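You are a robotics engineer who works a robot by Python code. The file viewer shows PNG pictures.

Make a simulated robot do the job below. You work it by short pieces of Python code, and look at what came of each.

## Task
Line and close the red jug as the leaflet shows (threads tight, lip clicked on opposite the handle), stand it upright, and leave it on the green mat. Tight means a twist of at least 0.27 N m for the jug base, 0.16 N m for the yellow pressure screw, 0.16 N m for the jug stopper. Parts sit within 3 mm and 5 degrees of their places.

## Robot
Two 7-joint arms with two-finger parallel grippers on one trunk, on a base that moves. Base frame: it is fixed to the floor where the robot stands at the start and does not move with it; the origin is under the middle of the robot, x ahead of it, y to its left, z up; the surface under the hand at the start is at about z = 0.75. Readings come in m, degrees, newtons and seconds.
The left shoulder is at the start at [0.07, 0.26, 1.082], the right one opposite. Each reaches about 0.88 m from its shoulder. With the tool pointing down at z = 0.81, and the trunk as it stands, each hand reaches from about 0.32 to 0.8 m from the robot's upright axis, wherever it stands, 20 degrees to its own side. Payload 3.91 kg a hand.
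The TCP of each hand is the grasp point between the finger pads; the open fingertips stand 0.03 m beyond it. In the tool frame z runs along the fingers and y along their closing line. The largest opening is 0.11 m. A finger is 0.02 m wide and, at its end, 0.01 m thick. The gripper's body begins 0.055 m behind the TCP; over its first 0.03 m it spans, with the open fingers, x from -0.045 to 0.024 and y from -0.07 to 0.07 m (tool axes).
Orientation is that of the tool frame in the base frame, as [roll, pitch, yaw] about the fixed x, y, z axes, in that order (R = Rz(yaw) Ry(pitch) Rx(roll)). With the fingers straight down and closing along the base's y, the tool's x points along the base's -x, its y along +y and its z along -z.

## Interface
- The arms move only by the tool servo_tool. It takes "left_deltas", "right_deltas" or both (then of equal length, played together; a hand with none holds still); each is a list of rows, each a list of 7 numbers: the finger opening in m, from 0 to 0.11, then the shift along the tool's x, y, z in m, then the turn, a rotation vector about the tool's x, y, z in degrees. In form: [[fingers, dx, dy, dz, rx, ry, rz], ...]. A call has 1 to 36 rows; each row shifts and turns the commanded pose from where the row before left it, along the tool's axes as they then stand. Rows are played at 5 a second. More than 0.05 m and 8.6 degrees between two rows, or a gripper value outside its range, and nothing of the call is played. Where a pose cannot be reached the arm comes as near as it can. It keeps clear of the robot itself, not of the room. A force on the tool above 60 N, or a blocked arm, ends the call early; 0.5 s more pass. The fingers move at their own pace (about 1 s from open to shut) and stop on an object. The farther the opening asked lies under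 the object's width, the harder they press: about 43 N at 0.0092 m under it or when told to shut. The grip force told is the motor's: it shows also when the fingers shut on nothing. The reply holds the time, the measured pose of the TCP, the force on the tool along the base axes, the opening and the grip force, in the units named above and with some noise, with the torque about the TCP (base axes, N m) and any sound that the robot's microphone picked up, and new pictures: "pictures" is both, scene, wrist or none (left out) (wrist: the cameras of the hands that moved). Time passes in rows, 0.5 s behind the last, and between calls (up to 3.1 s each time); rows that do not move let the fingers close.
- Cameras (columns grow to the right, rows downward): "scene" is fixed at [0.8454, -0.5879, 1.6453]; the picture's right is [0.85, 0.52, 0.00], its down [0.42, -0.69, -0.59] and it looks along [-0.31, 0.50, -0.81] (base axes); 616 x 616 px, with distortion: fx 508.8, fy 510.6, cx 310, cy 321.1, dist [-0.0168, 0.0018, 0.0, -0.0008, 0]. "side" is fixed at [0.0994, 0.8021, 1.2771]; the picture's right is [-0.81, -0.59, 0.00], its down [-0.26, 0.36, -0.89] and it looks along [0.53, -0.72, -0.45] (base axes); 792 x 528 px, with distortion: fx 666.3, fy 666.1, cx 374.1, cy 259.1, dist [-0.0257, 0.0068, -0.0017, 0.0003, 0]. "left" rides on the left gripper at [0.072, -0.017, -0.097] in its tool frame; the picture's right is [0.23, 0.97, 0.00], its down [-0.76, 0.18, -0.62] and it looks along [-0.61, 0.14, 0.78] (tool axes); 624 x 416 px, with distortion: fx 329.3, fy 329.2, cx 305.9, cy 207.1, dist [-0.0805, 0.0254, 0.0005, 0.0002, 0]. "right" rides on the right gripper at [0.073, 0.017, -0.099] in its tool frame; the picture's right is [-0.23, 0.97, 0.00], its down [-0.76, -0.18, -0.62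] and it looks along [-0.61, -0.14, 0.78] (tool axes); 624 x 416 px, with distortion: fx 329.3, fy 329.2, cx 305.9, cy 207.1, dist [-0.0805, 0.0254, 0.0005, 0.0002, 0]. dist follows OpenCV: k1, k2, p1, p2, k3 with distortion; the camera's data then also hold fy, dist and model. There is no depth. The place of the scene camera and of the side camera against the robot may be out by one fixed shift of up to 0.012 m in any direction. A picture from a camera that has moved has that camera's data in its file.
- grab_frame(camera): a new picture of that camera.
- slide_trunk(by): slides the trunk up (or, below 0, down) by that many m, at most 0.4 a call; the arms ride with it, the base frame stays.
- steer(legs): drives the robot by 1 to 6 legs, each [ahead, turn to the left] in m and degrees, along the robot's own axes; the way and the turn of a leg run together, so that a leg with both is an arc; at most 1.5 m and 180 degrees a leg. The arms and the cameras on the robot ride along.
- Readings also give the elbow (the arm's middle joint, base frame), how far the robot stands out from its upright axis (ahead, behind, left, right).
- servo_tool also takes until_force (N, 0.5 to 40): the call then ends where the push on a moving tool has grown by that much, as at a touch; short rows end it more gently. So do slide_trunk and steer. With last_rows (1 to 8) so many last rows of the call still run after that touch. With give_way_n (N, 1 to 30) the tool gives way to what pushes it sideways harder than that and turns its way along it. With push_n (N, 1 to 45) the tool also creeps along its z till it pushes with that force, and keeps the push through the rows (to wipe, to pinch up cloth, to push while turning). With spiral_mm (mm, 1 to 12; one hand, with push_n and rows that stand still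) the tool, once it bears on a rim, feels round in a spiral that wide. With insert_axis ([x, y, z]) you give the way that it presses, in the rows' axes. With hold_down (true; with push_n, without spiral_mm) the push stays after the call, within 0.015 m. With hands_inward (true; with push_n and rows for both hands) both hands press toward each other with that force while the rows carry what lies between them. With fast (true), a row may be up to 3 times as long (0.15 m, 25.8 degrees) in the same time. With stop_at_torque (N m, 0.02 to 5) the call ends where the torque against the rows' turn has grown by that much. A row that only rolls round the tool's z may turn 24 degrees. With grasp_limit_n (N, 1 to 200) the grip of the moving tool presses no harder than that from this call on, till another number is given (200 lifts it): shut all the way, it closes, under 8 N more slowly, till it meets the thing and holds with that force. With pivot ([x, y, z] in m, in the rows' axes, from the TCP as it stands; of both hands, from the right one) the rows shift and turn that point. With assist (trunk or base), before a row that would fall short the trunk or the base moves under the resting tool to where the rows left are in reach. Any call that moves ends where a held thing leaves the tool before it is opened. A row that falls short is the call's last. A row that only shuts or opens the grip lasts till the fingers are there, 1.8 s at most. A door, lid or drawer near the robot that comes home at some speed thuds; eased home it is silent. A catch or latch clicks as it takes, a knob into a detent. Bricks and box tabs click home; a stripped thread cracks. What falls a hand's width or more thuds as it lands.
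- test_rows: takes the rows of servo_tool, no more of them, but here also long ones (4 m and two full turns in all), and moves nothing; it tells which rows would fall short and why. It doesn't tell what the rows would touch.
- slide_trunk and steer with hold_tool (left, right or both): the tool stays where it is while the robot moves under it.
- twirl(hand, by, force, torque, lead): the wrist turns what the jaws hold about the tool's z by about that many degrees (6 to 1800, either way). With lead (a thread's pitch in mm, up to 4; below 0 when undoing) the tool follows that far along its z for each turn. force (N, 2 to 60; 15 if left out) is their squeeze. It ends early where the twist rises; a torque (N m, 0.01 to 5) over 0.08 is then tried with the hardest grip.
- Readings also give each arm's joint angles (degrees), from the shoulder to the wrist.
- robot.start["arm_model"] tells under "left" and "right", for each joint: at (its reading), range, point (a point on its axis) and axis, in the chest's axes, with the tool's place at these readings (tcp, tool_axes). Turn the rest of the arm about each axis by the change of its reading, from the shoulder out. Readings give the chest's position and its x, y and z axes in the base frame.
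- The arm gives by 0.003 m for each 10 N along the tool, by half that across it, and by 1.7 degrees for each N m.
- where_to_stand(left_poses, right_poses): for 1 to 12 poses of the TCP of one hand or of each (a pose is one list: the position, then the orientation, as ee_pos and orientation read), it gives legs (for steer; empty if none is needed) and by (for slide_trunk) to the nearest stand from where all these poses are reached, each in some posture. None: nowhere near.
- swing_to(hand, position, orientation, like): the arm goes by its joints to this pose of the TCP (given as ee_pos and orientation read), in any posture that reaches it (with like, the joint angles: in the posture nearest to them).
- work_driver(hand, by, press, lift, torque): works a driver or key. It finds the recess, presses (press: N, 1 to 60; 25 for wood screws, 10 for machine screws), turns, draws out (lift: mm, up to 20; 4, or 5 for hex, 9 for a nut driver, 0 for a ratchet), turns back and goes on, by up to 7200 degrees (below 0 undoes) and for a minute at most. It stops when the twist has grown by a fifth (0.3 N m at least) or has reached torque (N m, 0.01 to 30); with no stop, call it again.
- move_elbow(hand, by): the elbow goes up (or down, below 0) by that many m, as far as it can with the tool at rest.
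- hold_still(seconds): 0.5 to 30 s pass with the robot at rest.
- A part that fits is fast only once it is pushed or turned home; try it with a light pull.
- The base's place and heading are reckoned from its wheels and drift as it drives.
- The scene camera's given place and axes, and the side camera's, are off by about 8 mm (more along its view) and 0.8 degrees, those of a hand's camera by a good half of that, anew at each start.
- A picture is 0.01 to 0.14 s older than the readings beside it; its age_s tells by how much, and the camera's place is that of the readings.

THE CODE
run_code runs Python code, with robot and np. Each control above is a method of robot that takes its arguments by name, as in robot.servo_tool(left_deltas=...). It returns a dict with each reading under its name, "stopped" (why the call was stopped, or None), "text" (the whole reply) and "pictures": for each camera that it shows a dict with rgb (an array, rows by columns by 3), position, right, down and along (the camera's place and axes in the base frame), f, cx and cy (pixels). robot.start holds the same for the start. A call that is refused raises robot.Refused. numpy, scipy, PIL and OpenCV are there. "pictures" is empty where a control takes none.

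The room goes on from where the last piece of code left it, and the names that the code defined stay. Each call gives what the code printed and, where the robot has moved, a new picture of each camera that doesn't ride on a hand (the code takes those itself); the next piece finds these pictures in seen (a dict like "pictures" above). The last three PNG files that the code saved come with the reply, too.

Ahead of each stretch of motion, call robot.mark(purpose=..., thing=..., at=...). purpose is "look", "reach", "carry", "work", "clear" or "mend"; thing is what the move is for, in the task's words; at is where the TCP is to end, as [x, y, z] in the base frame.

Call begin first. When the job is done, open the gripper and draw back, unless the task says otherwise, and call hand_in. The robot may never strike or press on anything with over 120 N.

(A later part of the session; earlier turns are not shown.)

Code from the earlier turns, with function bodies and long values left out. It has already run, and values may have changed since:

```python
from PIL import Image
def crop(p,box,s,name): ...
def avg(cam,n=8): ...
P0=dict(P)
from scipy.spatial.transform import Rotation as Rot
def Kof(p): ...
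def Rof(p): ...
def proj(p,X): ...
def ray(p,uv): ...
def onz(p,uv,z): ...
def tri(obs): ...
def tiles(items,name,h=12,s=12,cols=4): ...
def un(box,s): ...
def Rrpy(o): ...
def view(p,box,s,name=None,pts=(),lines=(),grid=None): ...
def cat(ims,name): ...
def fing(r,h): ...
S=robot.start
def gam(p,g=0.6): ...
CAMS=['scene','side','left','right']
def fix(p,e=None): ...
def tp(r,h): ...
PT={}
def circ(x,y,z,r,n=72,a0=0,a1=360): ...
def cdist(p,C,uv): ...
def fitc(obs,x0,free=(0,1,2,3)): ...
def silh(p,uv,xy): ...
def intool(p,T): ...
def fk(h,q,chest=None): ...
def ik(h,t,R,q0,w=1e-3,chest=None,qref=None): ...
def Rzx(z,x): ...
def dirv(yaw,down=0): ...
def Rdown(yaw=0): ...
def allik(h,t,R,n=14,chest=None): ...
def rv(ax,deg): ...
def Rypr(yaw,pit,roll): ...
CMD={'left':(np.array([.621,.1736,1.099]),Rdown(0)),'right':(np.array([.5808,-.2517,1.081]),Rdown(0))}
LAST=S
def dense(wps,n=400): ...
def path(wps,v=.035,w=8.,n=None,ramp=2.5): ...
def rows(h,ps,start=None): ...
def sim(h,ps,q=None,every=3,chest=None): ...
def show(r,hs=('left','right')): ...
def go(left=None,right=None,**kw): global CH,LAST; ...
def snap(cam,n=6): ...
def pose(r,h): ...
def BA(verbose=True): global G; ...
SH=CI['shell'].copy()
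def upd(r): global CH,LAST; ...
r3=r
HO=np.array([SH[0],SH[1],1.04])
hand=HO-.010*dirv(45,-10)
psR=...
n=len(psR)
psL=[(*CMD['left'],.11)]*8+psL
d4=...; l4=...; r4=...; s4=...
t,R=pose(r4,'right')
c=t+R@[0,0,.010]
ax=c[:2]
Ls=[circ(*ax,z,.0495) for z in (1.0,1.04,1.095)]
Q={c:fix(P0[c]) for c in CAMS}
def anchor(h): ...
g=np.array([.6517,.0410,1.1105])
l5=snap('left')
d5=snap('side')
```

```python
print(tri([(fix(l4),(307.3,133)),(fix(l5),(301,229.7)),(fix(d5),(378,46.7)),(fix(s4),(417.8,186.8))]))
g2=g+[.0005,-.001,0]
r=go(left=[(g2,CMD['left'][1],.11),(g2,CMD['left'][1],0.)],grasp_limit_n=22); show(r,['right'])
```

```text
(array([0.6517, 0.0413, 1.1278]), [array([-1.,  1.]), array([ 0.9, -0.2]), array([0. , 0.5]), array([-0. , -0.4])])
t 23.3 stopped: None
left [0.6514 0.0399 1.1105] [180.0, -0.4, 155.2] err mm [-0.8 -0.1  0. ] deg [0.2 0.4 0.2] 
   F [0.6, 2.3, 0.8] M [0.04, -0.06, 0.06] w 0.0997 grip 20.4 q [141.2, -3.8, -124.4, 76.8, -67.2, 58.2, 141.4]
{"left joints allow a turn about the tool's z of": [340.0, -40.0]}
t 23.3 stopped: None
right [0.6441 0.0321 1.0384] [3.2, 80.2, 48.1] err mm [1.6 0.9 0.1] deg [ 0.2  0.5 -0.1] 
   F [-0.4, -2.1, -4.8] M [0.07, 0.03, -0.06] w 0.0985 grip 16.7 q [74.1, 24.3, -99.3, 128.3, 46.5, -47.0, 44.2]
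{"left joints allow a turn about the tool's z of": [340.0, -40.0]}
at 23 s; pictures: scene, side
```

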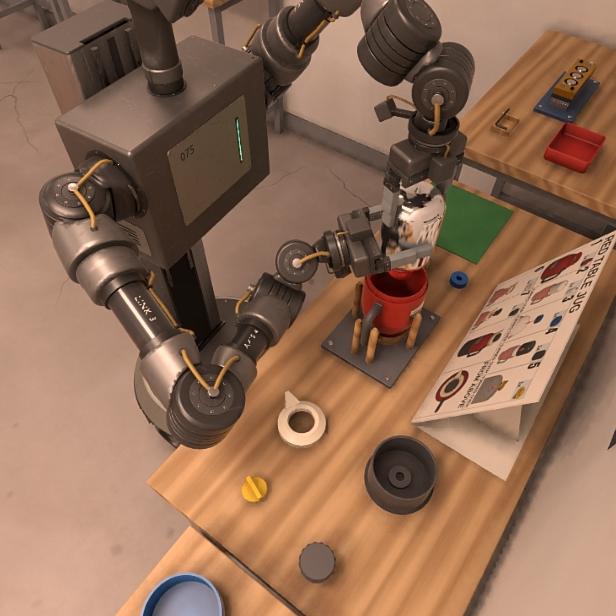

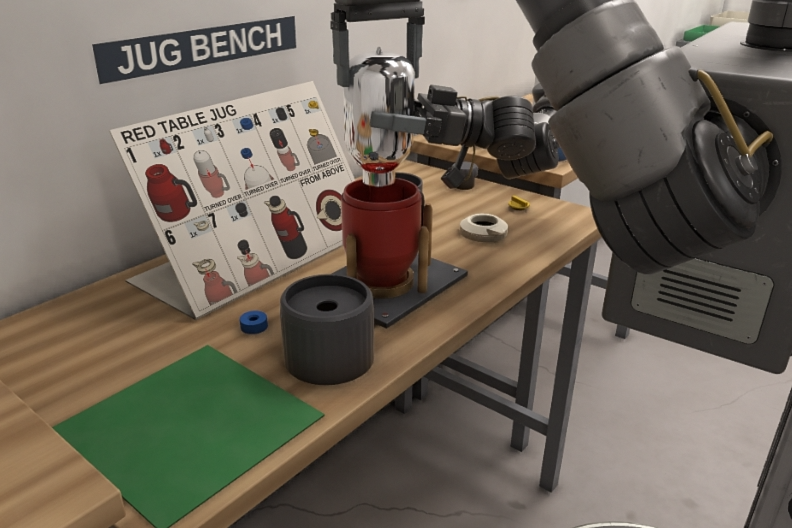

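```python
anchor('right'); t0=CMD['right'][0]; b1=t0-.085*dirv(45,-6)
park=np.array([.585,-.20,.98])
ps=[(t0,CMD['right'][1],.11)]+path([[*t0,45,-10,0,.11],[*b1,45,-8,0,.11],[.565,-.10,1.015,52,18,0,.11],[*park,68,50,0,.11]],v=.03)
t=robot.test_rows(right_deltas=rows('right',ps))['text']; print(t); sim('right',ps,every=2)
for tt,R,w in ps:
    c=R.T@(np.array([.651,.04,tt[2]])-tt); print(c.round(3),end=' ')
```

```text
right hand would fall short: row 6, 7, 8, 9, 10 (row 6: joint 4 at its end (1 is at the shoulder); short by 0.023 m and 4.0 degrees; another posture of the arm reaches the last pose; with assist the robot looks for a place from which the rows are in reach)
0 [0.644 0.032 1.038] [ 74.  25. -99. 128.  46. -46.  45.] 0.0 0.0 [ 0.54 -0.39  0.98  0.51 -0.16  0.96]
2 [0.627 0.018 1.037] [ 72.  26. -99. 133.  49. -47.  39.] 0.0 0.0 [ 0.53 -0.4   0.97  0.49 -0.17  0.95]
4 [ 0.587 -0.022  1.03 ] [ 65.  31. -97. 144.  53. -49.  27.] 0.0 0.0 [ 0.5  -0.43  0.94  0.44 -0.2   0.94]
6 [ 0.57  -0.066  1.023] [ 69.  48. -79. 144.   0. -44.  75.] 18.2 3.3 [ 0.46 -0.52  0.99  0.47 -0.29  1.02]
8 [ 0.565 -0.099  1.015] [ 118.   50. -125.  144.    0.  -31.  103.] 14.9 3.3 [ 0.44 -0.53  1.19  0.48 -0.32  1.1 ]
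10 [ 0.568 -0.141  1.003] [ 138.   49. -142.  143.   -6.  -16.  111.] 0.0 0.0 [ 0.39 -0.53  1.26  0.47 -0.34  1.15]
12 [ 0.578 -0.183  0.987] [ 143.   48. -146.  135.  -15.    4.  108.] 0.0 0.0 [ 0.38 -0.53  1.28  0.49 -0.35  1.17]
14 [ 0.585 -0.2    0.98 ] [ 144.   47. -147.  131.  -18.   11.  104.] 0.0 0.0 [ 0.38 -0.52  1.29  0.51 -0.36  1.18]
[0.002 0.001 0.01 ] [0.003 0.    0.016] [ 0.006 -0.002  0.032] [ 0.01  -0.004  0.06 ] [ 0.013 -0.001  0.088] [0.008 0.008 0.114] [-0.007  0.012  0.133] [-0.027  0.014  0.145] [-0.049  0.018  0.155] [-0.075  0.023  0.163] [-0.103  0.027  0.168] [-0.133  0.029  0.169] [-0.164  0.029  0.165] [-0.183  0.029  0.161] [-0.189  0.029  0.159]
at 23 s; pictures: scene, side
```

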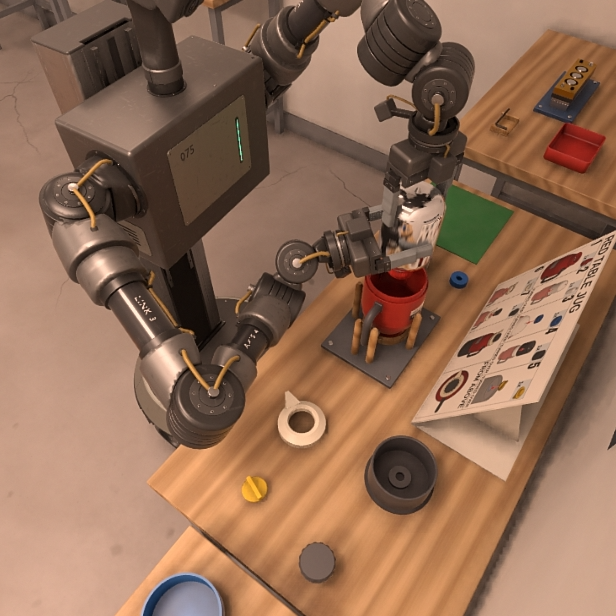

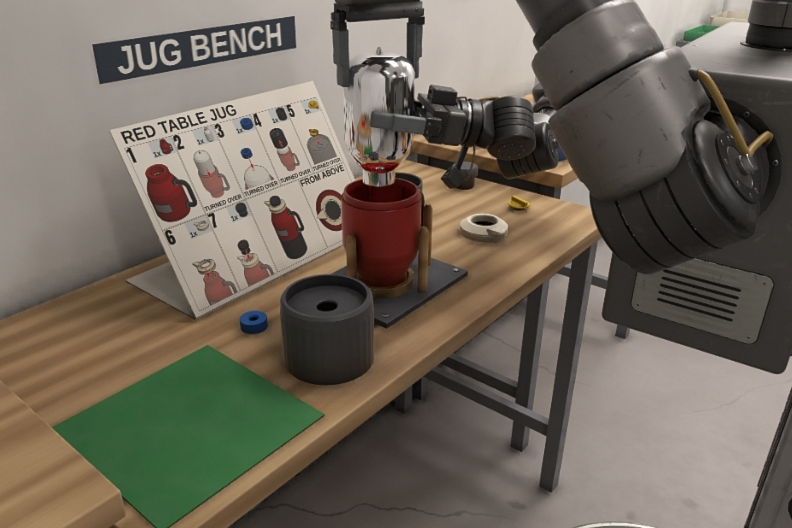

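```python
c0=np.array([.651,.0394,0])
def pol(yaw,d,z,pit): return [*(c0-d*dirv(yaw))[:2],z,yaw,pit,0,.11]
ps=[(t0,CMD['right'][1],.11)]+path([[*t0,45,-10,0,.11],pol(49,.035,1.036,-10),pol(54,.06,1.033,-9),pol(60,.087,1.03,-7),pol(66,.115,1.025,0),pol(76,.18,1.005,24),pol(82,.26,.98,50)],v=.03)
t=robot.test_rows(right_deltas=rows('right',ps))['text']; print(t); sim('right',ps,every=2)
for tt,R,w in ps[:8]:
    c=R.T@(np.array([.651,.04,tt[2]])-tt); print(c.round(3),end=' ')
if t.startswith('every'):
    robot.mark(purpose='clear',thing='glass liner',at=list(ps[-1][0]))
    r=go(right=ps); show(r,['left'])
    r6=r; l6=snap('left'); p6=snap('right'); s6=snap('scene'); d6=snap('side')
    cat([view(fix(l6),(100,50,520,350),1.6),view(fix(p6),(0,0,624,416),1.5,lines=[circ(*SH)])],'a.png')
    cat([view(gam(fix(d6),.8),(320,0,450,220),4.5,grid=10),view(gam(fix(s6),.8),(350,120,480,340),4.5,grid=10)],'b.png')
```

```text
every row is in reach
0 [0.644 0.032 1.038] [ 74.  25. -99. 128.  46. -46.  45.] 0.0 0.0 [ 0.54 -0.39  0.98  0.51 -0.16  0.96]
2 [0.629 0.014 1.036] [  76.   30. -102.  132.   43.  -42.   48.] 0.0 0.0 [ 0.53 -0.42  0.99  0.5  -0.19  0.96]
4 [ 0.607 -0.039  1.03 ] [  86.   45. -109.  135.   29.  -24.   68.] 0.0 0.0 [ 0.49 -0.5   1.05  0.51 -0.28  0.99]
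6 [ 0.605 -0.086  1.02 ] [ 100.   54. -114.  132.   10.   -7.   85.] 0.0 0.0 [ 0.44 -0.55  1.11  0.52 -0.34  1.05]
8 [ 0.607 -0.126  1.008] [ 112.   57. -116.  127.   -7.    8.   92.] 0.0 0.0 [ 0.42 -0.56  1.15  0.53 -0.36  1.1 ]
10 [ 0.61  -0.173  0.994] [ 121.   57. -120.  122.  -23.   20.   90.] 0.0 0.0 [ 0.4  -0.56  1.19  0.54 -0.38  1.15]
12 [ 0.614 -0.213  0.982] [ 127.   54. -124.  118.  -34.   27.   85.] 0.0 0.0 [ 0.4  -0.55  1.22  0.55 -0.38  1.18]
13 [ 0.615 -0.218  0.98 ] [ 128.   54. -124.  118.  -35.   28.   85.] 0.0 0.0 [ 0.4  -0.55  1.22  0.56 -0.38  1.18]
[0.002 0.001 0.01 ] [0.003 0.001 0.016] [0.006 0.    0.033] [0.01  0.    0.062] [0.01 0.   0.09] [0.001 0.    0.114] [-0.015  0.001  0.134] [-0.036  0.001  0.149] t 26.9 stopped: None
right [ 0.612  -0.2174  0.981 ] [179.3, 40.0, -98.4] err mm [-2.8  0.7  1. ] deg [0.1 0.5 0. ] 
   F [0.1, 0.4, -1.5] M [0.02, 0.02, 0.04] w 0.1102 grip 0.1 q [126.7, 53.6, -122.4, 118.0, -36.5, 27.7, 85.1]
{"right joints allow a turn about the tool's z of": [90.0, -260.0]}
t 26.9 stopped: None
left [0.6509 0.0401 1.1109] [180.0, -0.4, 155.1] err mm [-1.3  0.1  0.4] deg [0.2 0.4 0.1] 
   F [0.1, 0.3, 0.3] M [0.01, 0.0, -0.01] w 0.0992 grip 21.1 q [141.2, -3.8, -124.2, 76.9, -67.3, 58.1, 141.5]
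{"right joints allow a turn about the tool's z of": [90.0, -260.0]}
at 27 s; pictures: scene, side, a.png, b.png
```

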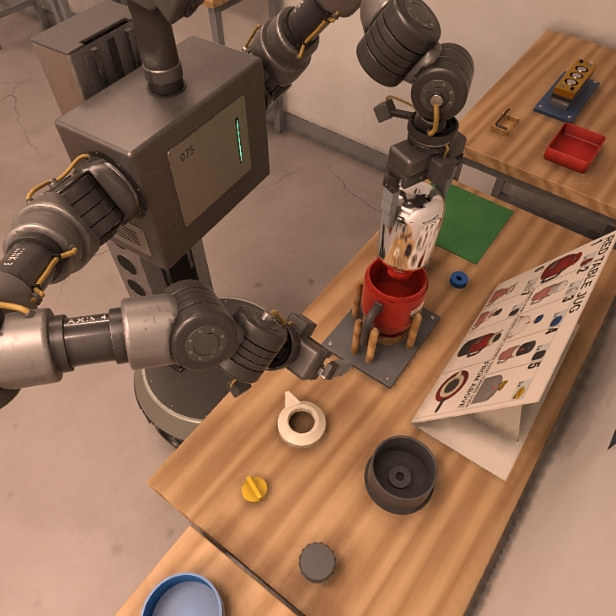

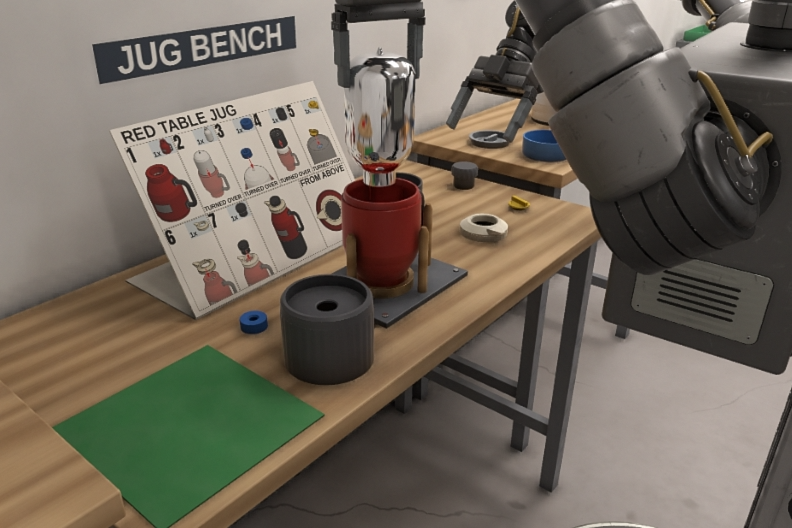

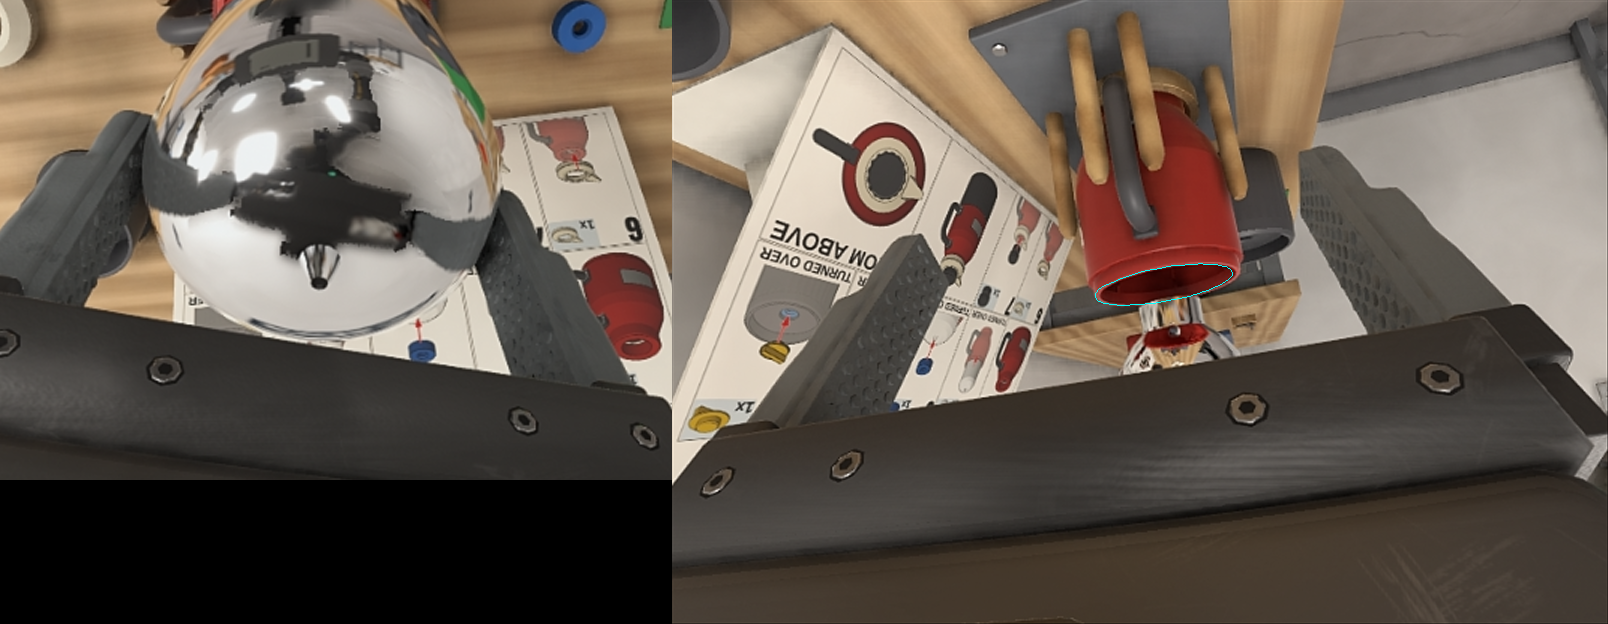

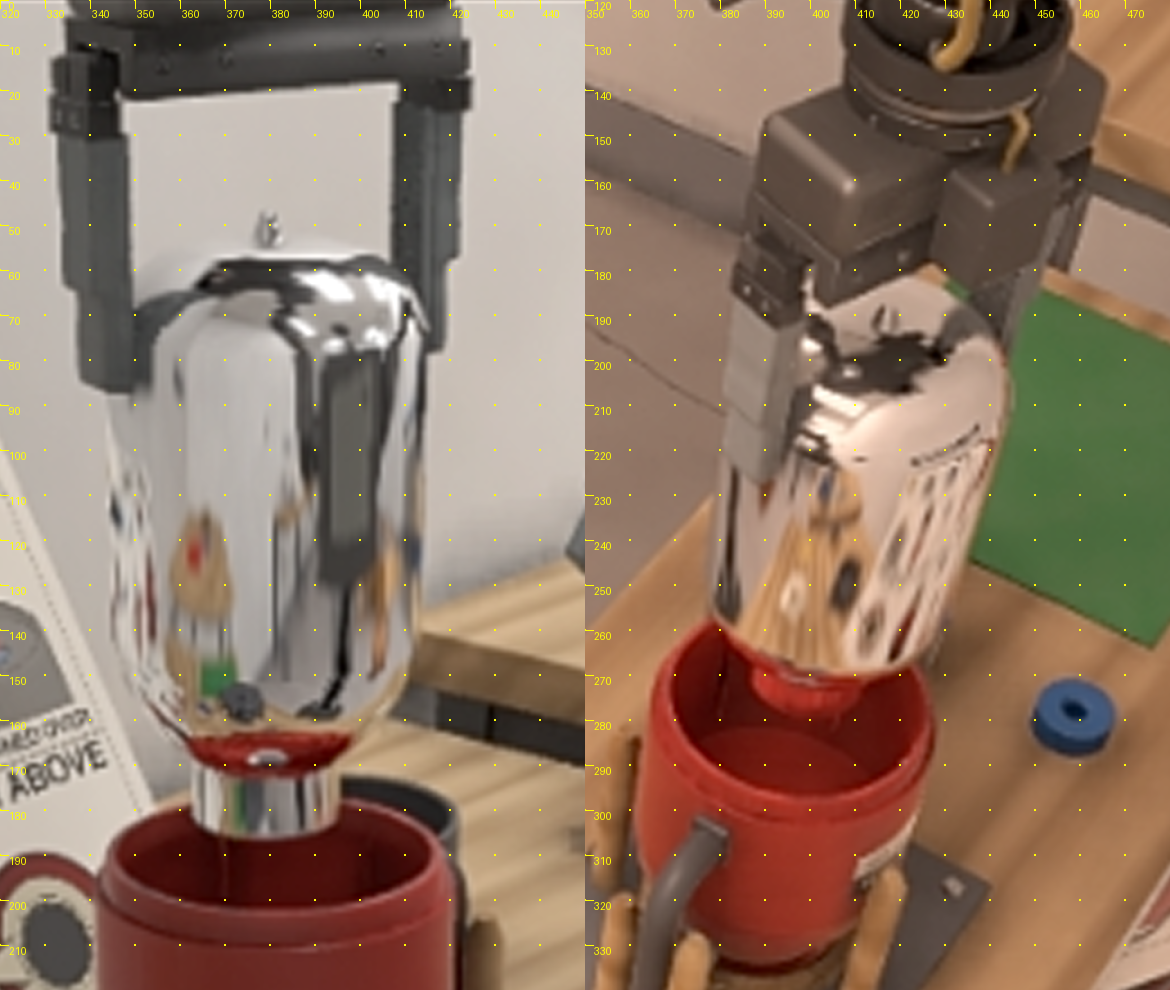

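```python
print('pip',tri([(fix(l6),(299.3,227)),(fix(d6),(379.3,47.2)),(fix(s6),(416.5,187))]))
Ls=[circ(*SH),circ(SH[0],SH[1],.934,.0237),circ(SH[0],SH[1],.953,.0237)]
view(gam(fix(p6),.8),(265,150,395,260),9,'a.png',lines=Ls,grid=10)
view(gam(fix(d6),.8),(330,130,430,220),11,'b.png',lines=Ls+[circ(SH[0],SH[1],1.,.0497)],grid=10)
```

```text
pip (array([0.6506, 0.0392, 1.1274]), [array([1. , 1.2]), array([0.3, 0.2]), array([-0. ,  0.1])])
at 27 s; pictures: a.png, b.png
```

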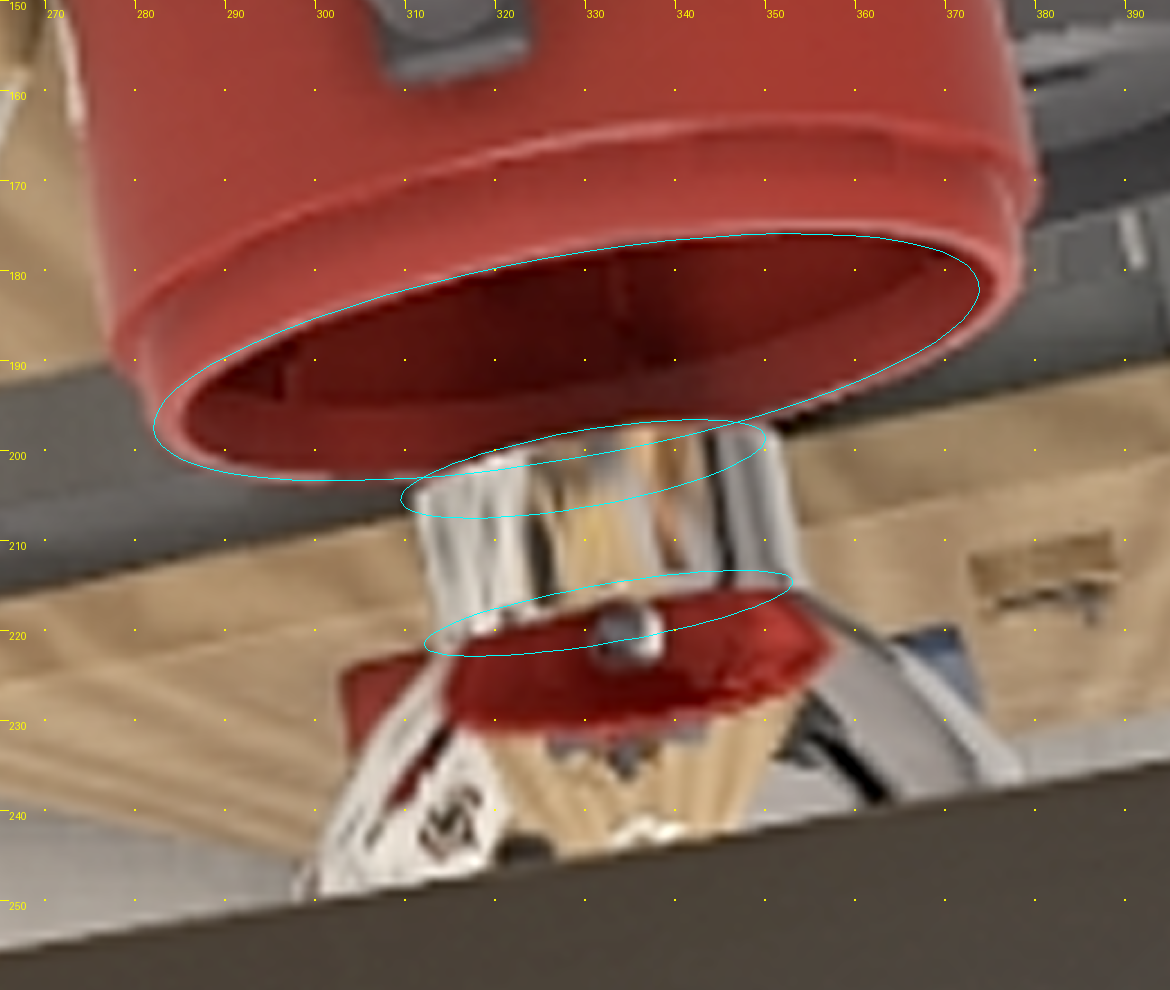

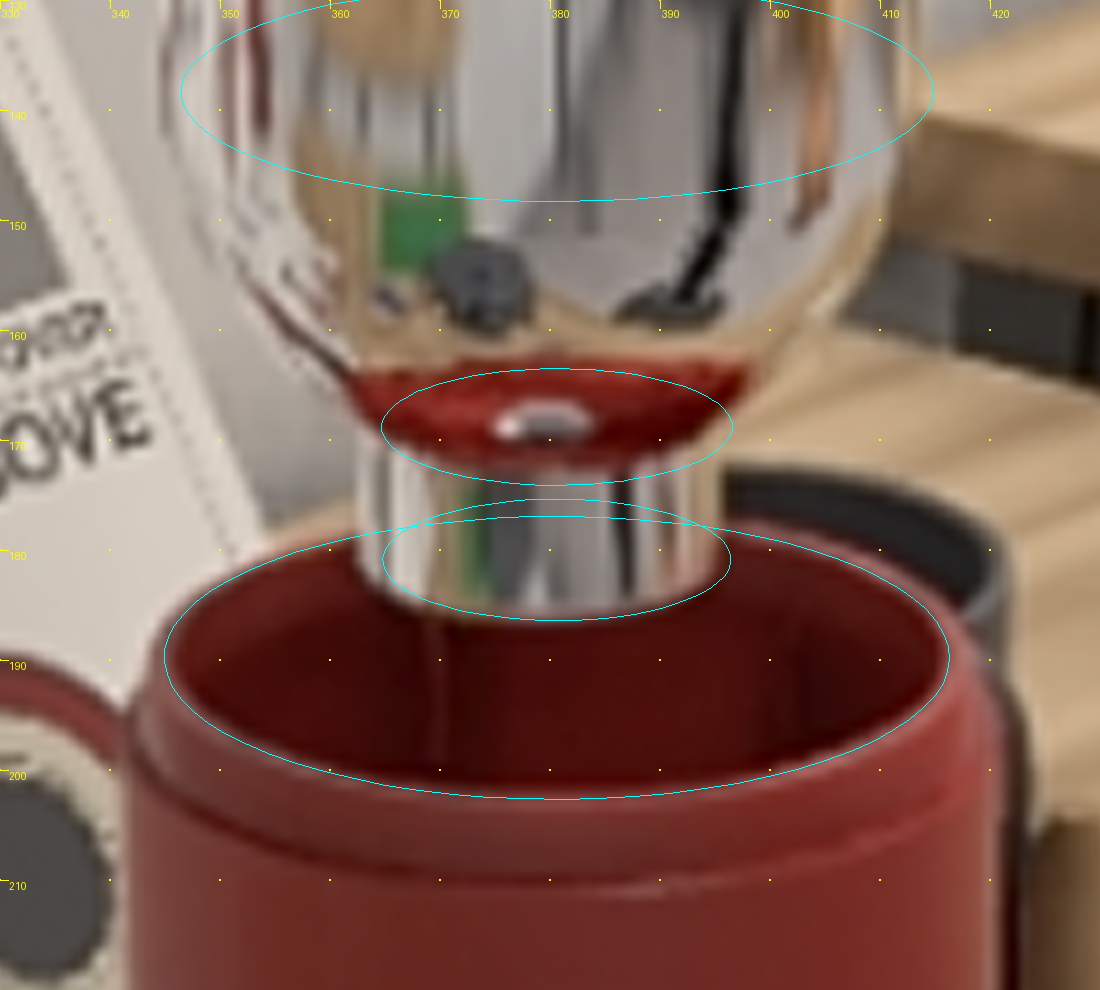

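```python
def line(h,to,w,step=.005,R=None):
    t0,R0=CMD[h]; to=np.array(to,float); n=max(1,int(np.ceil(np.linalg.norm(to-t0)/step)))
    return [(t0+(to-t0)*(i+1)/n,R0 if R is None else R,w) for i in range(n)]
anchor('left')
robot.mark(purpose='carry',thing='glass liner',at=[.6497,.0384,.958])
r=go(left=path([[*CMD['left'][0],-25,90,0,0],[.6497,.0384,1.035,-25,90,0,0]],v=.016))
anchor('left')
if np.linalg.norm(r['left_force'])<5 and not r['stopped']:
    t0=CMD['left'][0]; ps=[(np.array([.6497,.0384,z]),CMD['left'][1],0) for z in np.arange(t0[2]-.005,.951,-.005)]
    r=go(left=ps,until_force=4); print(r['text'].split('left_ee')[0])
p7=snap('right'); d7=snap('side'); l7=snap('left')
cat([view(gam(fix(p7),.8),(255,130,405,260),5,lines=[circ(*SH)],grid=10),view(gam(fix(d7),.8),(325,110,435,230),6,lines=[circ(*SH)],grid=10)],'a.png')
```

```text
t 29.6 stopped: None
left [0.6495 0.0389 1.0357] [180.0, -0.4, 155.1] err mm [-0.2  0.5  0.7] deg [0.2 0.4 0.1] 
   F [0.8, 0.1, -0.1] M [-0.02, -0.01, 0.0] w 0.0992 grip 20.7 q [133.4, -0.2, -119.8, 86.3, -63.5, 45.5, 150.6]
{"left joints allow a turn about the tool's z of": [340.0, -30.0]}
t 33.5 stopped: stopped in row 16 (left hand): the force on the tool changed by as much as was asked; the commanded pose now lies on the row's line, as far along as the tool got
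left [0.6498 0.0386 0.9601] [179.9, -0.3, 155.1] err mm [0.1 0.2 4.4] deg [0.2 0.2 0.1] 
   F [-0.5, 0.1, 0.0] M [-0.07, -0.02, 0.02] w 0.0992 grip 20.7 q [125.1, 1.1, -118.8, 91.0, -61.5, 34.8, 154.9]
{"left joints allow a turn about the tool's z of": [340.0, -20.0], 'stopped in row 16 (left hand)': "the force on the tool changed by as much as was asked; the commanded pose now lies on the row's line, as far along as the tool got"}
time: 33.5
at 34 s; pictures: scene, side, a.png
```

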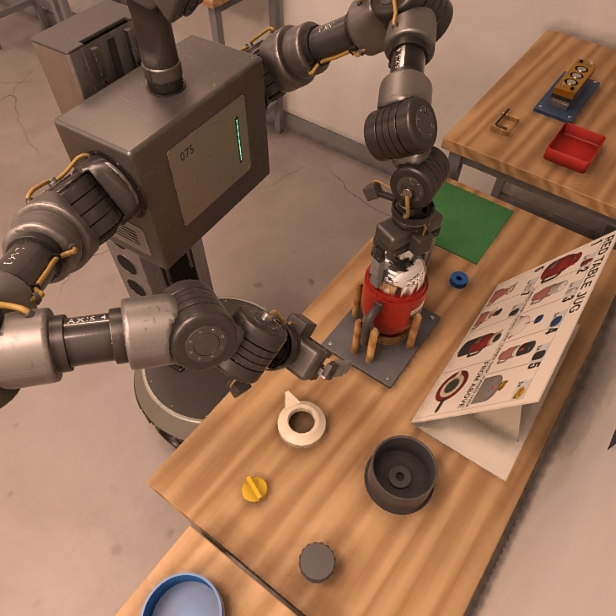

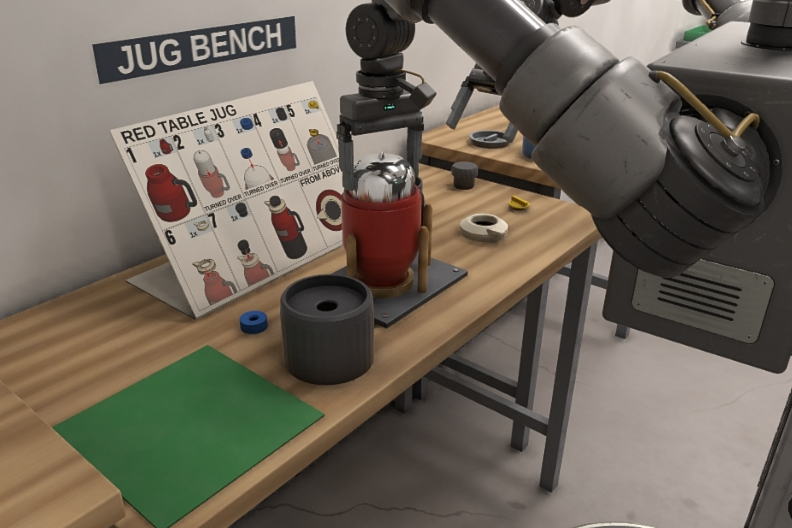

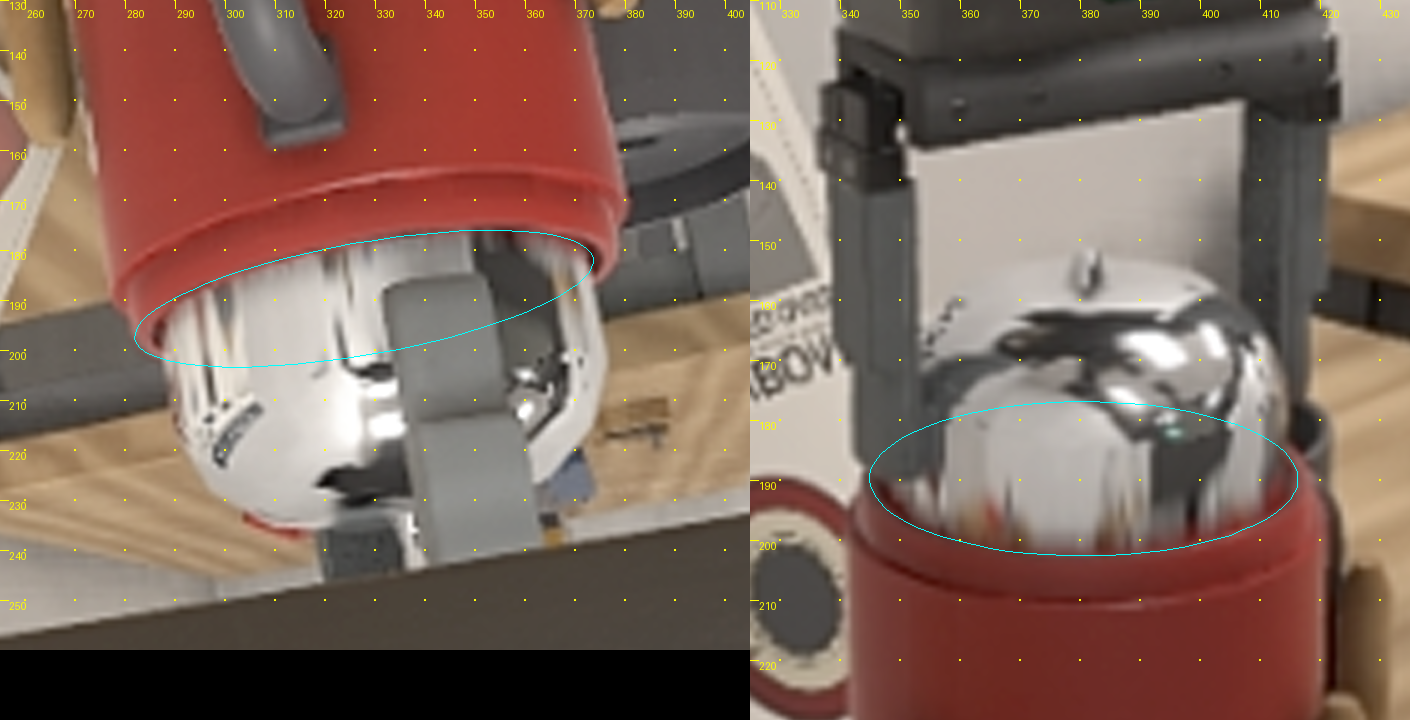

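```python
anchor('left'); t0=CMD['left'][0]; BL=PT['blue'].copy()
robot.mark(purpose='clear',thing='glass liner',at=[t0[0],t0[1],1.025])
r=go(left=[(t0-[0,0,.0007],CMD['left'][1],0),(t0-[0,0,.0007],CMD['left'][1],.11)])
ps=path([[*CMD['left'][0],-25,90,0,.11],[t0[0],t0[1],1.0,-25,90,0,.11],[t0[0]+.006,t0[1]+.02,1.035,-25,90,0,.11],[.705,.19,1.01,-25,90,0,.08],[BL[0],BL[1],.89,-25,90,0,.065],[BL[0],BL[1],.825,-25,90,0,.065]],v=.03)
t=robot.test_rows(left_deltas=rows('left',ps))['text']; print(t)
for p in ps: print(p[0],p[2])
if t.startswith('every'):
    robot.mark(purpose='reach',thing='blue pad',at=[BL[0],BL[1],.783])
    r=go(left=ps); r8=r
    l8=snap('left'); p8=snap('right'); d8=snap('side'); s8=snap('scene')
    view(fix(l8),(200,50,420,220),5,'a.png',lines=[circ(*BL,.02)],grid=10)
    cat([view(gam(fix(p8),.8),(275,170,395,250),5,grid=10),view(gam(fix(d8),.8),(345,135,420,205),6,grid=10),view(fix(s8),(365,230,440,300),6,grid=10)],'b.png')
```

```text
t 34.9 stopped: None
left [0.6507 0.0381 0.9589] [180.0, -0.3, 155.1] err mm [ 0.9 -0.5 -0.5] deg [-0.1  0.   0. ] 
   F [0.3, 0.3, 0.1] M [-0.04, -0.01, -0.01] w 0.11 grip 0.1 q [125.0, 1.1, -118.8, 91.0, -61.4, 34.7, 154.9]
{"left joints allow a turn about the tool's z of": [340.0, -20.0]}
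every row is in reach
[0.6498 0.0386 0.9653] 0.11
[0.6498 0.0386 0.9829] 0.11
[0.6505 0.041  1.012 ] 0.11
[0.6554 0.0574 1.0348] 0.11
[0.6648 0.0851 1.0333] 0.1067728316498183
[0.6747 0.1126 1.0299] 0.10079997462294317
[0.6848 0.1398 1.0251] 0.09388121768662504
[0.6951 0.1665 1.0188] 0.0865549373355576
[0.7059 0.1919 1.0088] 0.07947909547648575
[0.7148 0.2104 0.9881] 0.0742372386972541
[0.7216 0.2237 0.9628] 0.07031205231635335
[0.7268 0.2335 0.9357] 0.06732678569579546
[0.7301 0.2398 0.9072] 0.06539701339990811
[0.7308 0.2411 0.8779] 0.065
[0.7308 0.2411 0.8485] 0.065
[0.7308 0.2411 0.8309] 0.065
[0.7308 0.2411 0.825 ] 0.065
t 38.6 stopped: None
left [0.7314 0.241  0.8236] [179.8, 0.4, 154.8] err mm [ 0.6 -0.1 -1.4] deg [ 0.  -0.4 -0.2] 
   F [-0.4, -0.5, -0.5] M [-0.01, 0.01, -0.03] w 0.0649 grip 0.0 q [107.9, 21.2, -126.4, 82.5, -62.4, 20.0, 125.7]
{"left joints allow a turn about the tool's z of": [300.0, -50.0]}
at 39 s; pictures: scene, side, a.png, b.png
```

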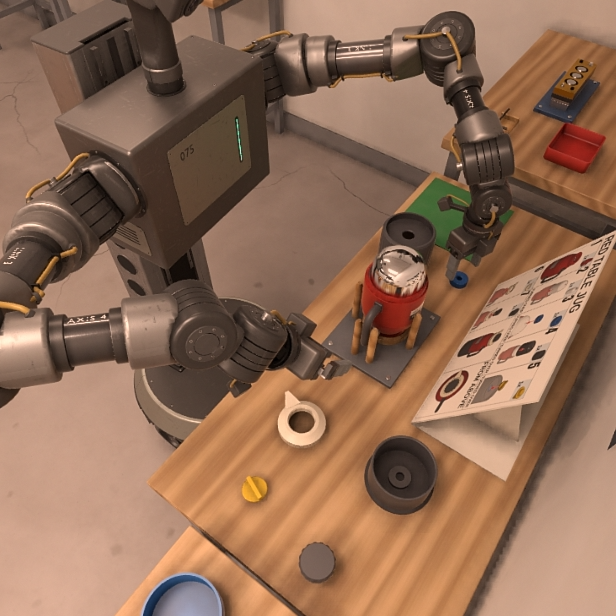

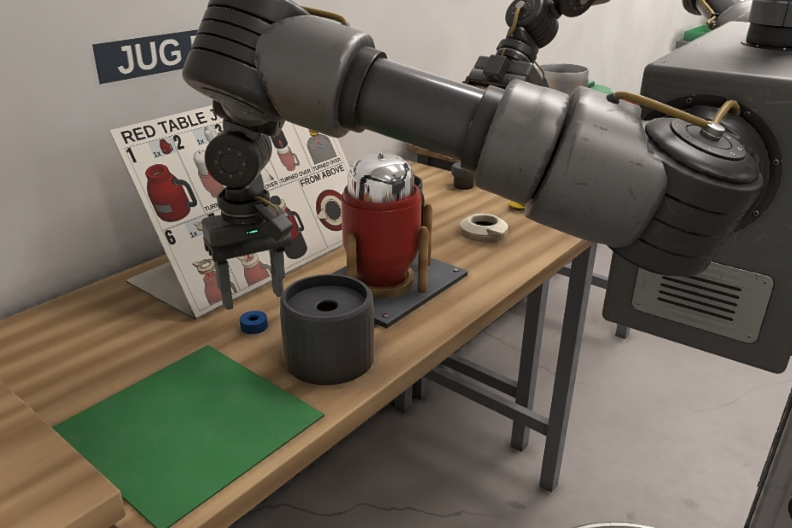

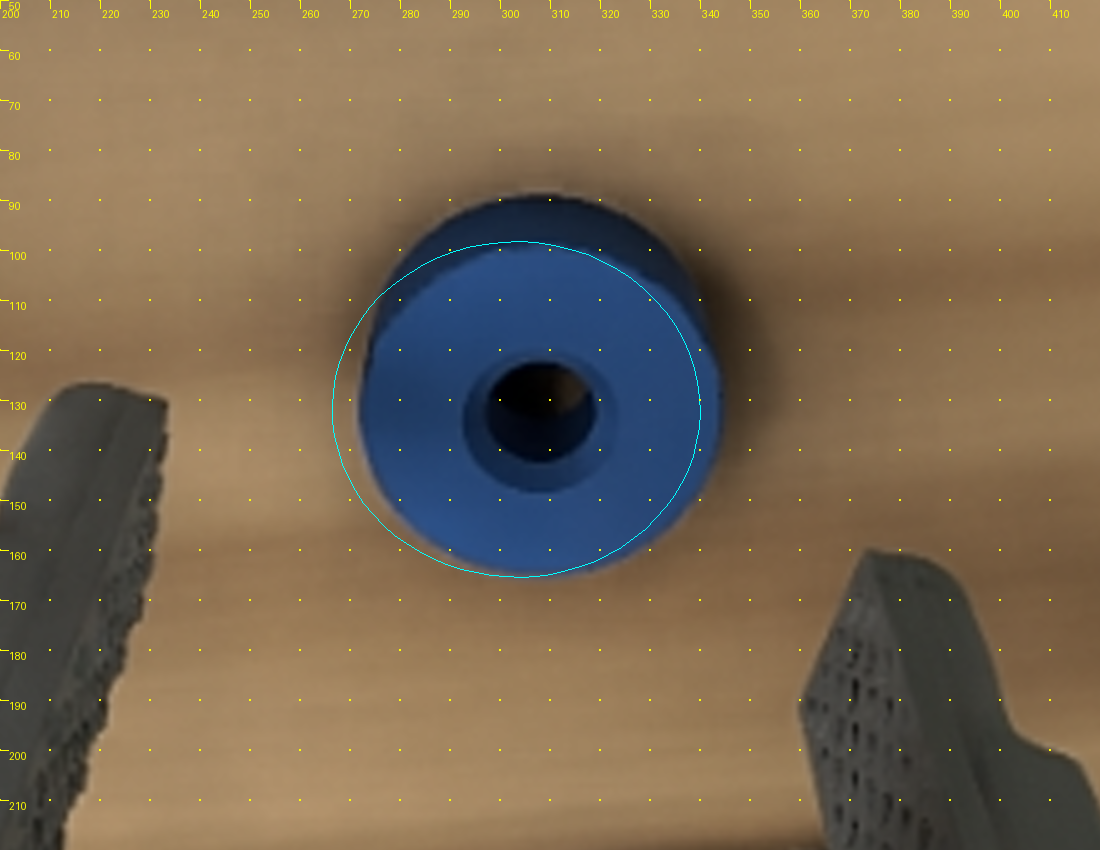

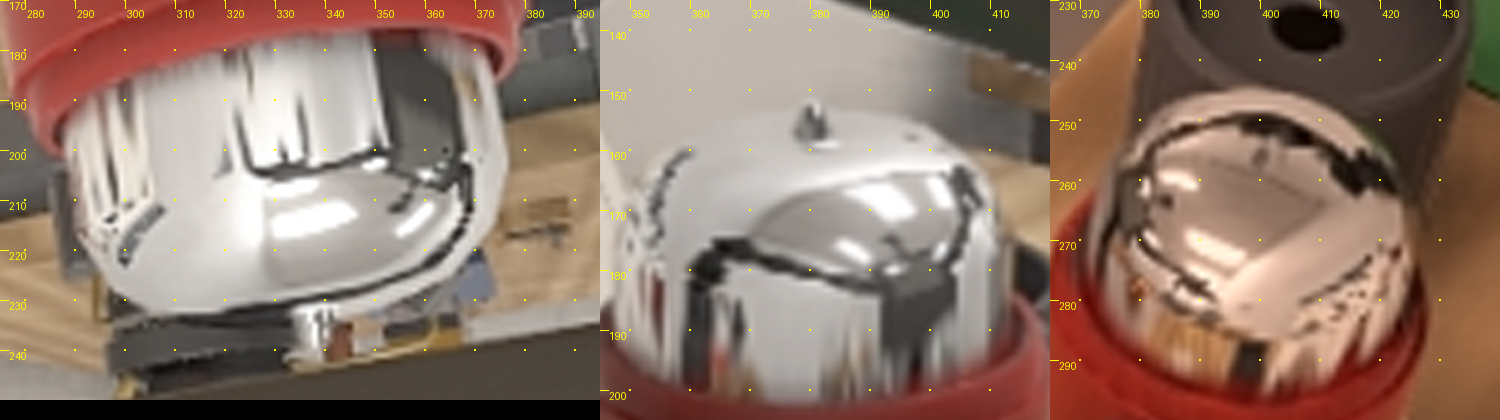

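```python
def cam_off(p,r,h):
    t,R=pose(r,h); return ((p['position']-t)@R*1e3).round(1), np.degrees(Rot.from_matrix((Rof(p)@R).T@(Rof(P0[h])@pose(S,h)[1])).as_rotvec()).round(2)
print(cam_off(P0['left'],S,'left'),cam_off(l4,r4,'left'),cam_off(l8,r8,'left'),cam_off(P0['right'],S,'right'),cam_off(p6,r6,'right'))
b,e=fitc([(fix(l8),[(271.7,131),(308,165.5),(345,131),(282,154.5),(335,154.5),(307,99.5)])],[*BL,.02],(0,1,3)); print(b,e)
print(fitc([(fix(l8),[(307,88.7),(290,93),(327,94.5)])],b,(2,)))
print('hole',fitc([(fix(l8),[(297,132),(319.3,132),(308,122.3),(308,142.5)])],[b[0],b[1],.763,.006],(2,3)))
PIP=tri([(fix(d8),(380.4,152)),(fix(s8),(400.8,253)),(fix(p8),(339.5,238))]); print(PIP)
anchor('left'); g=np.array([b[0],b[1],.7835])
r=go(left=path([[*CMD['left'][0],-25,90,0,.065],[*g,-25,90,0,.055]],v=.015))
r=go(left=[(g,CMD['left'][1],0)],grasp_limit_n=15); r9=r
l9=snap('left'); t,R=pose(r9,'left')
view(fix(l9),(220,90,400,240),6,'a.png',lines=[circ(t[0],t[1],BL[2],.02)]+fing(r9,'left'),grid=10)
```

```text
(array([ 72. , -16.7, -97. ]), array([0., 0., 0.])) (array([ 73. , -17.4, -97.5]), array([-0.03, -0.  ,  0.02])) (array([ 71.6, -18. , -97.5]), array([ 0.04,  0.22, -0.08])) (array([ 72.9,  16.4, -98.9]), array([0., 0., 0.])) (array([ 74. ,  16.4, -97.3]), array([ 0.04, -0.12, -0.04]))
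[0.7316 0.2438 0.7661 0.0198] 0.31
(array([0.7316, 0.2438, 0.7503, 0.0198]), 0.46)
hole (array([0.7316, 0.2438, 0.7639, 0.0061]), 0.2)
(array([0.6473, 0.0401, 0.9778]), [array([0.7, 1.2]), array([-0. , -0.3]), array([-0.9,  1.4])])
t 40.4 stopped: None
left [0.7329 0.2413 0.7841] [179.9, 0.3, 154.8] err mm [ 1.3 -2.5  0.6] deg [-0.  -0.3 -0.2] 
   F [0.0, 1.8, 0.3] M [0.02, 0.03, -0.03] w 0.0539 grip 0.0 q [103.4, 21.1, -126.7, 80.5, -60.3, 17.2, 124.7]
{"left joints allow a turn about the tool's z of": [300.0, -50.0]}
t 42.2 stopped: None
left [0.7327 0.2413 0.784 ] [-179.9, 0.2, 154.7] err mm [ 1.1 -2.5  0.5] deg [-0.2 -0.1 -0.3] 
   F [-1.5, 0.6, 0.1] M [0.01, 0.02, 0.01] w 0.0377 grip 13.1 q [103.3, 21.2, -126.6, 80.6, -60.2, 17.1, 124.7]
{'left_mean force': [-0.08, -0.18, 0.43], 'right_mean force': [0.05, 0.02, -0.15], "left joints allow a turn about the tool's z of": [300.0, -50.0]}
at 42 s; pictures: scene, side, a.png
```

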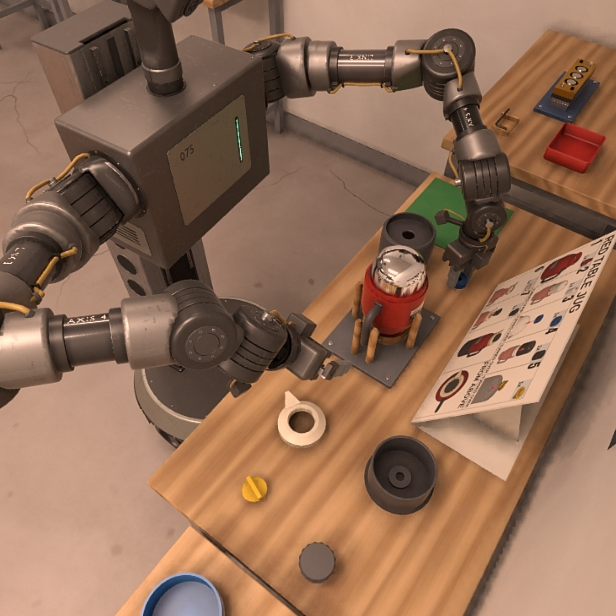

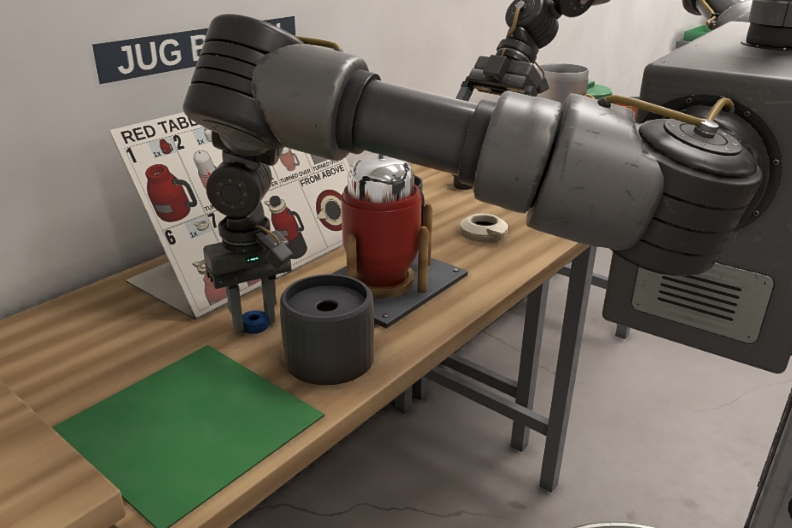

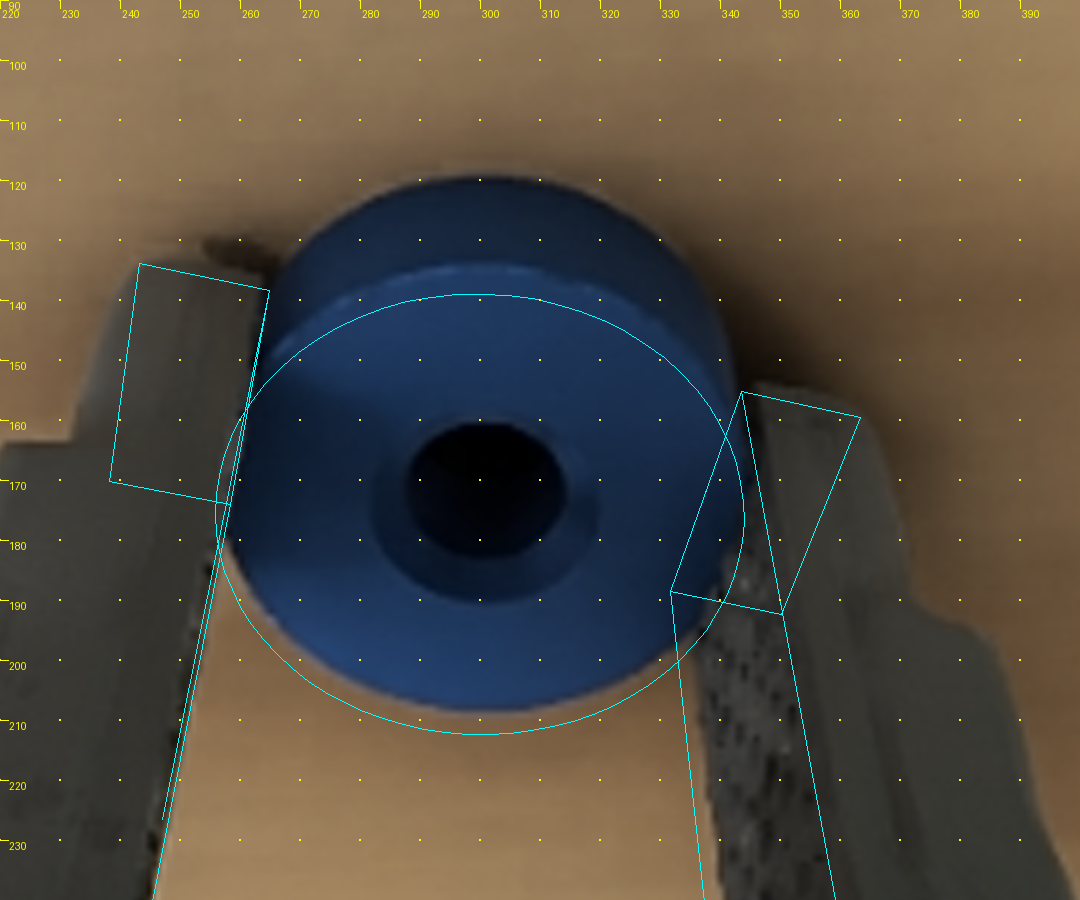

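```python
MOUNT={h:intool(fix(P0[h]),pose(S,h)) for h in('left','right')}
def toolcam(p):
    q=dict(MOUNT[p['cam']]); q['rgb']=p['rgb']; return q
def hcam(p,r):
    t,R=pose(r,p['cam']); q=toolcam(p); q['position']=t+R@q['position']
    for k in('right','down','along'): q[k]=R@q[k]
    return q
pb,e=fitc([(toolcam(l9),[(300,133.7),(265,149),(333,149),(300,208.3),(265,192),(258,180),(330,199.5)])],[0,0,.018,.0198],(0,1)); print(pb,e)
off=CMD['left'][1]@np.r_[pb[:2],0]
tgt=np.array([.6485,.0392,0])-off
anchor('left'); t0=CMD['left'][0]
ps=path([[*t0,-25,90,0,0],[t0[0],t0[1],.86,-25,90,0,0],[.712,.19,1.01,-25,90,0,0],[.665,.08,1.055,-25,90,0,0],[tgt[0],tgt[1],1.053,-25,90,0,0]],v=.035)
robot.mark(purpose='carry',thing='blue pad',at=[tgt[0],tgt[1],1.002])
r=go(left=ps); r10=r
l10=snap('left'); d10=snap('side'); s10=snap('scene')
cat([view(fix(l10),(220,50,400,240),4,pts=[[.6485,.0392,.977]],lines=[circ(*SH)],grid=10),view(gam(fix(d10),.8),(345,95,420,185),8,grid=10)],'a.png')
```

```text
[0.0003 0.     0.018  0.0198] 0.88
t 45.6 stopped: None
left [0.6466 0.0411 1.0535] [180.0, 0.3, 154.7] err mm [-2.2  2.1  0.5] deg [-0.1 -0.3 -0.3] 
   F [-0.4, -0.8, -0.1] M [-0.03, -0.02, 0.01] w 0.0373 grip 12.4 q [132.2, 1.4, -113.5, 84.7, -72.3, 43.8, 146.2]
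{"left joints allow a turn about the tool's z of": [340.0, -30.0]}
at 46 s; pictures: scene, side, a.png
```

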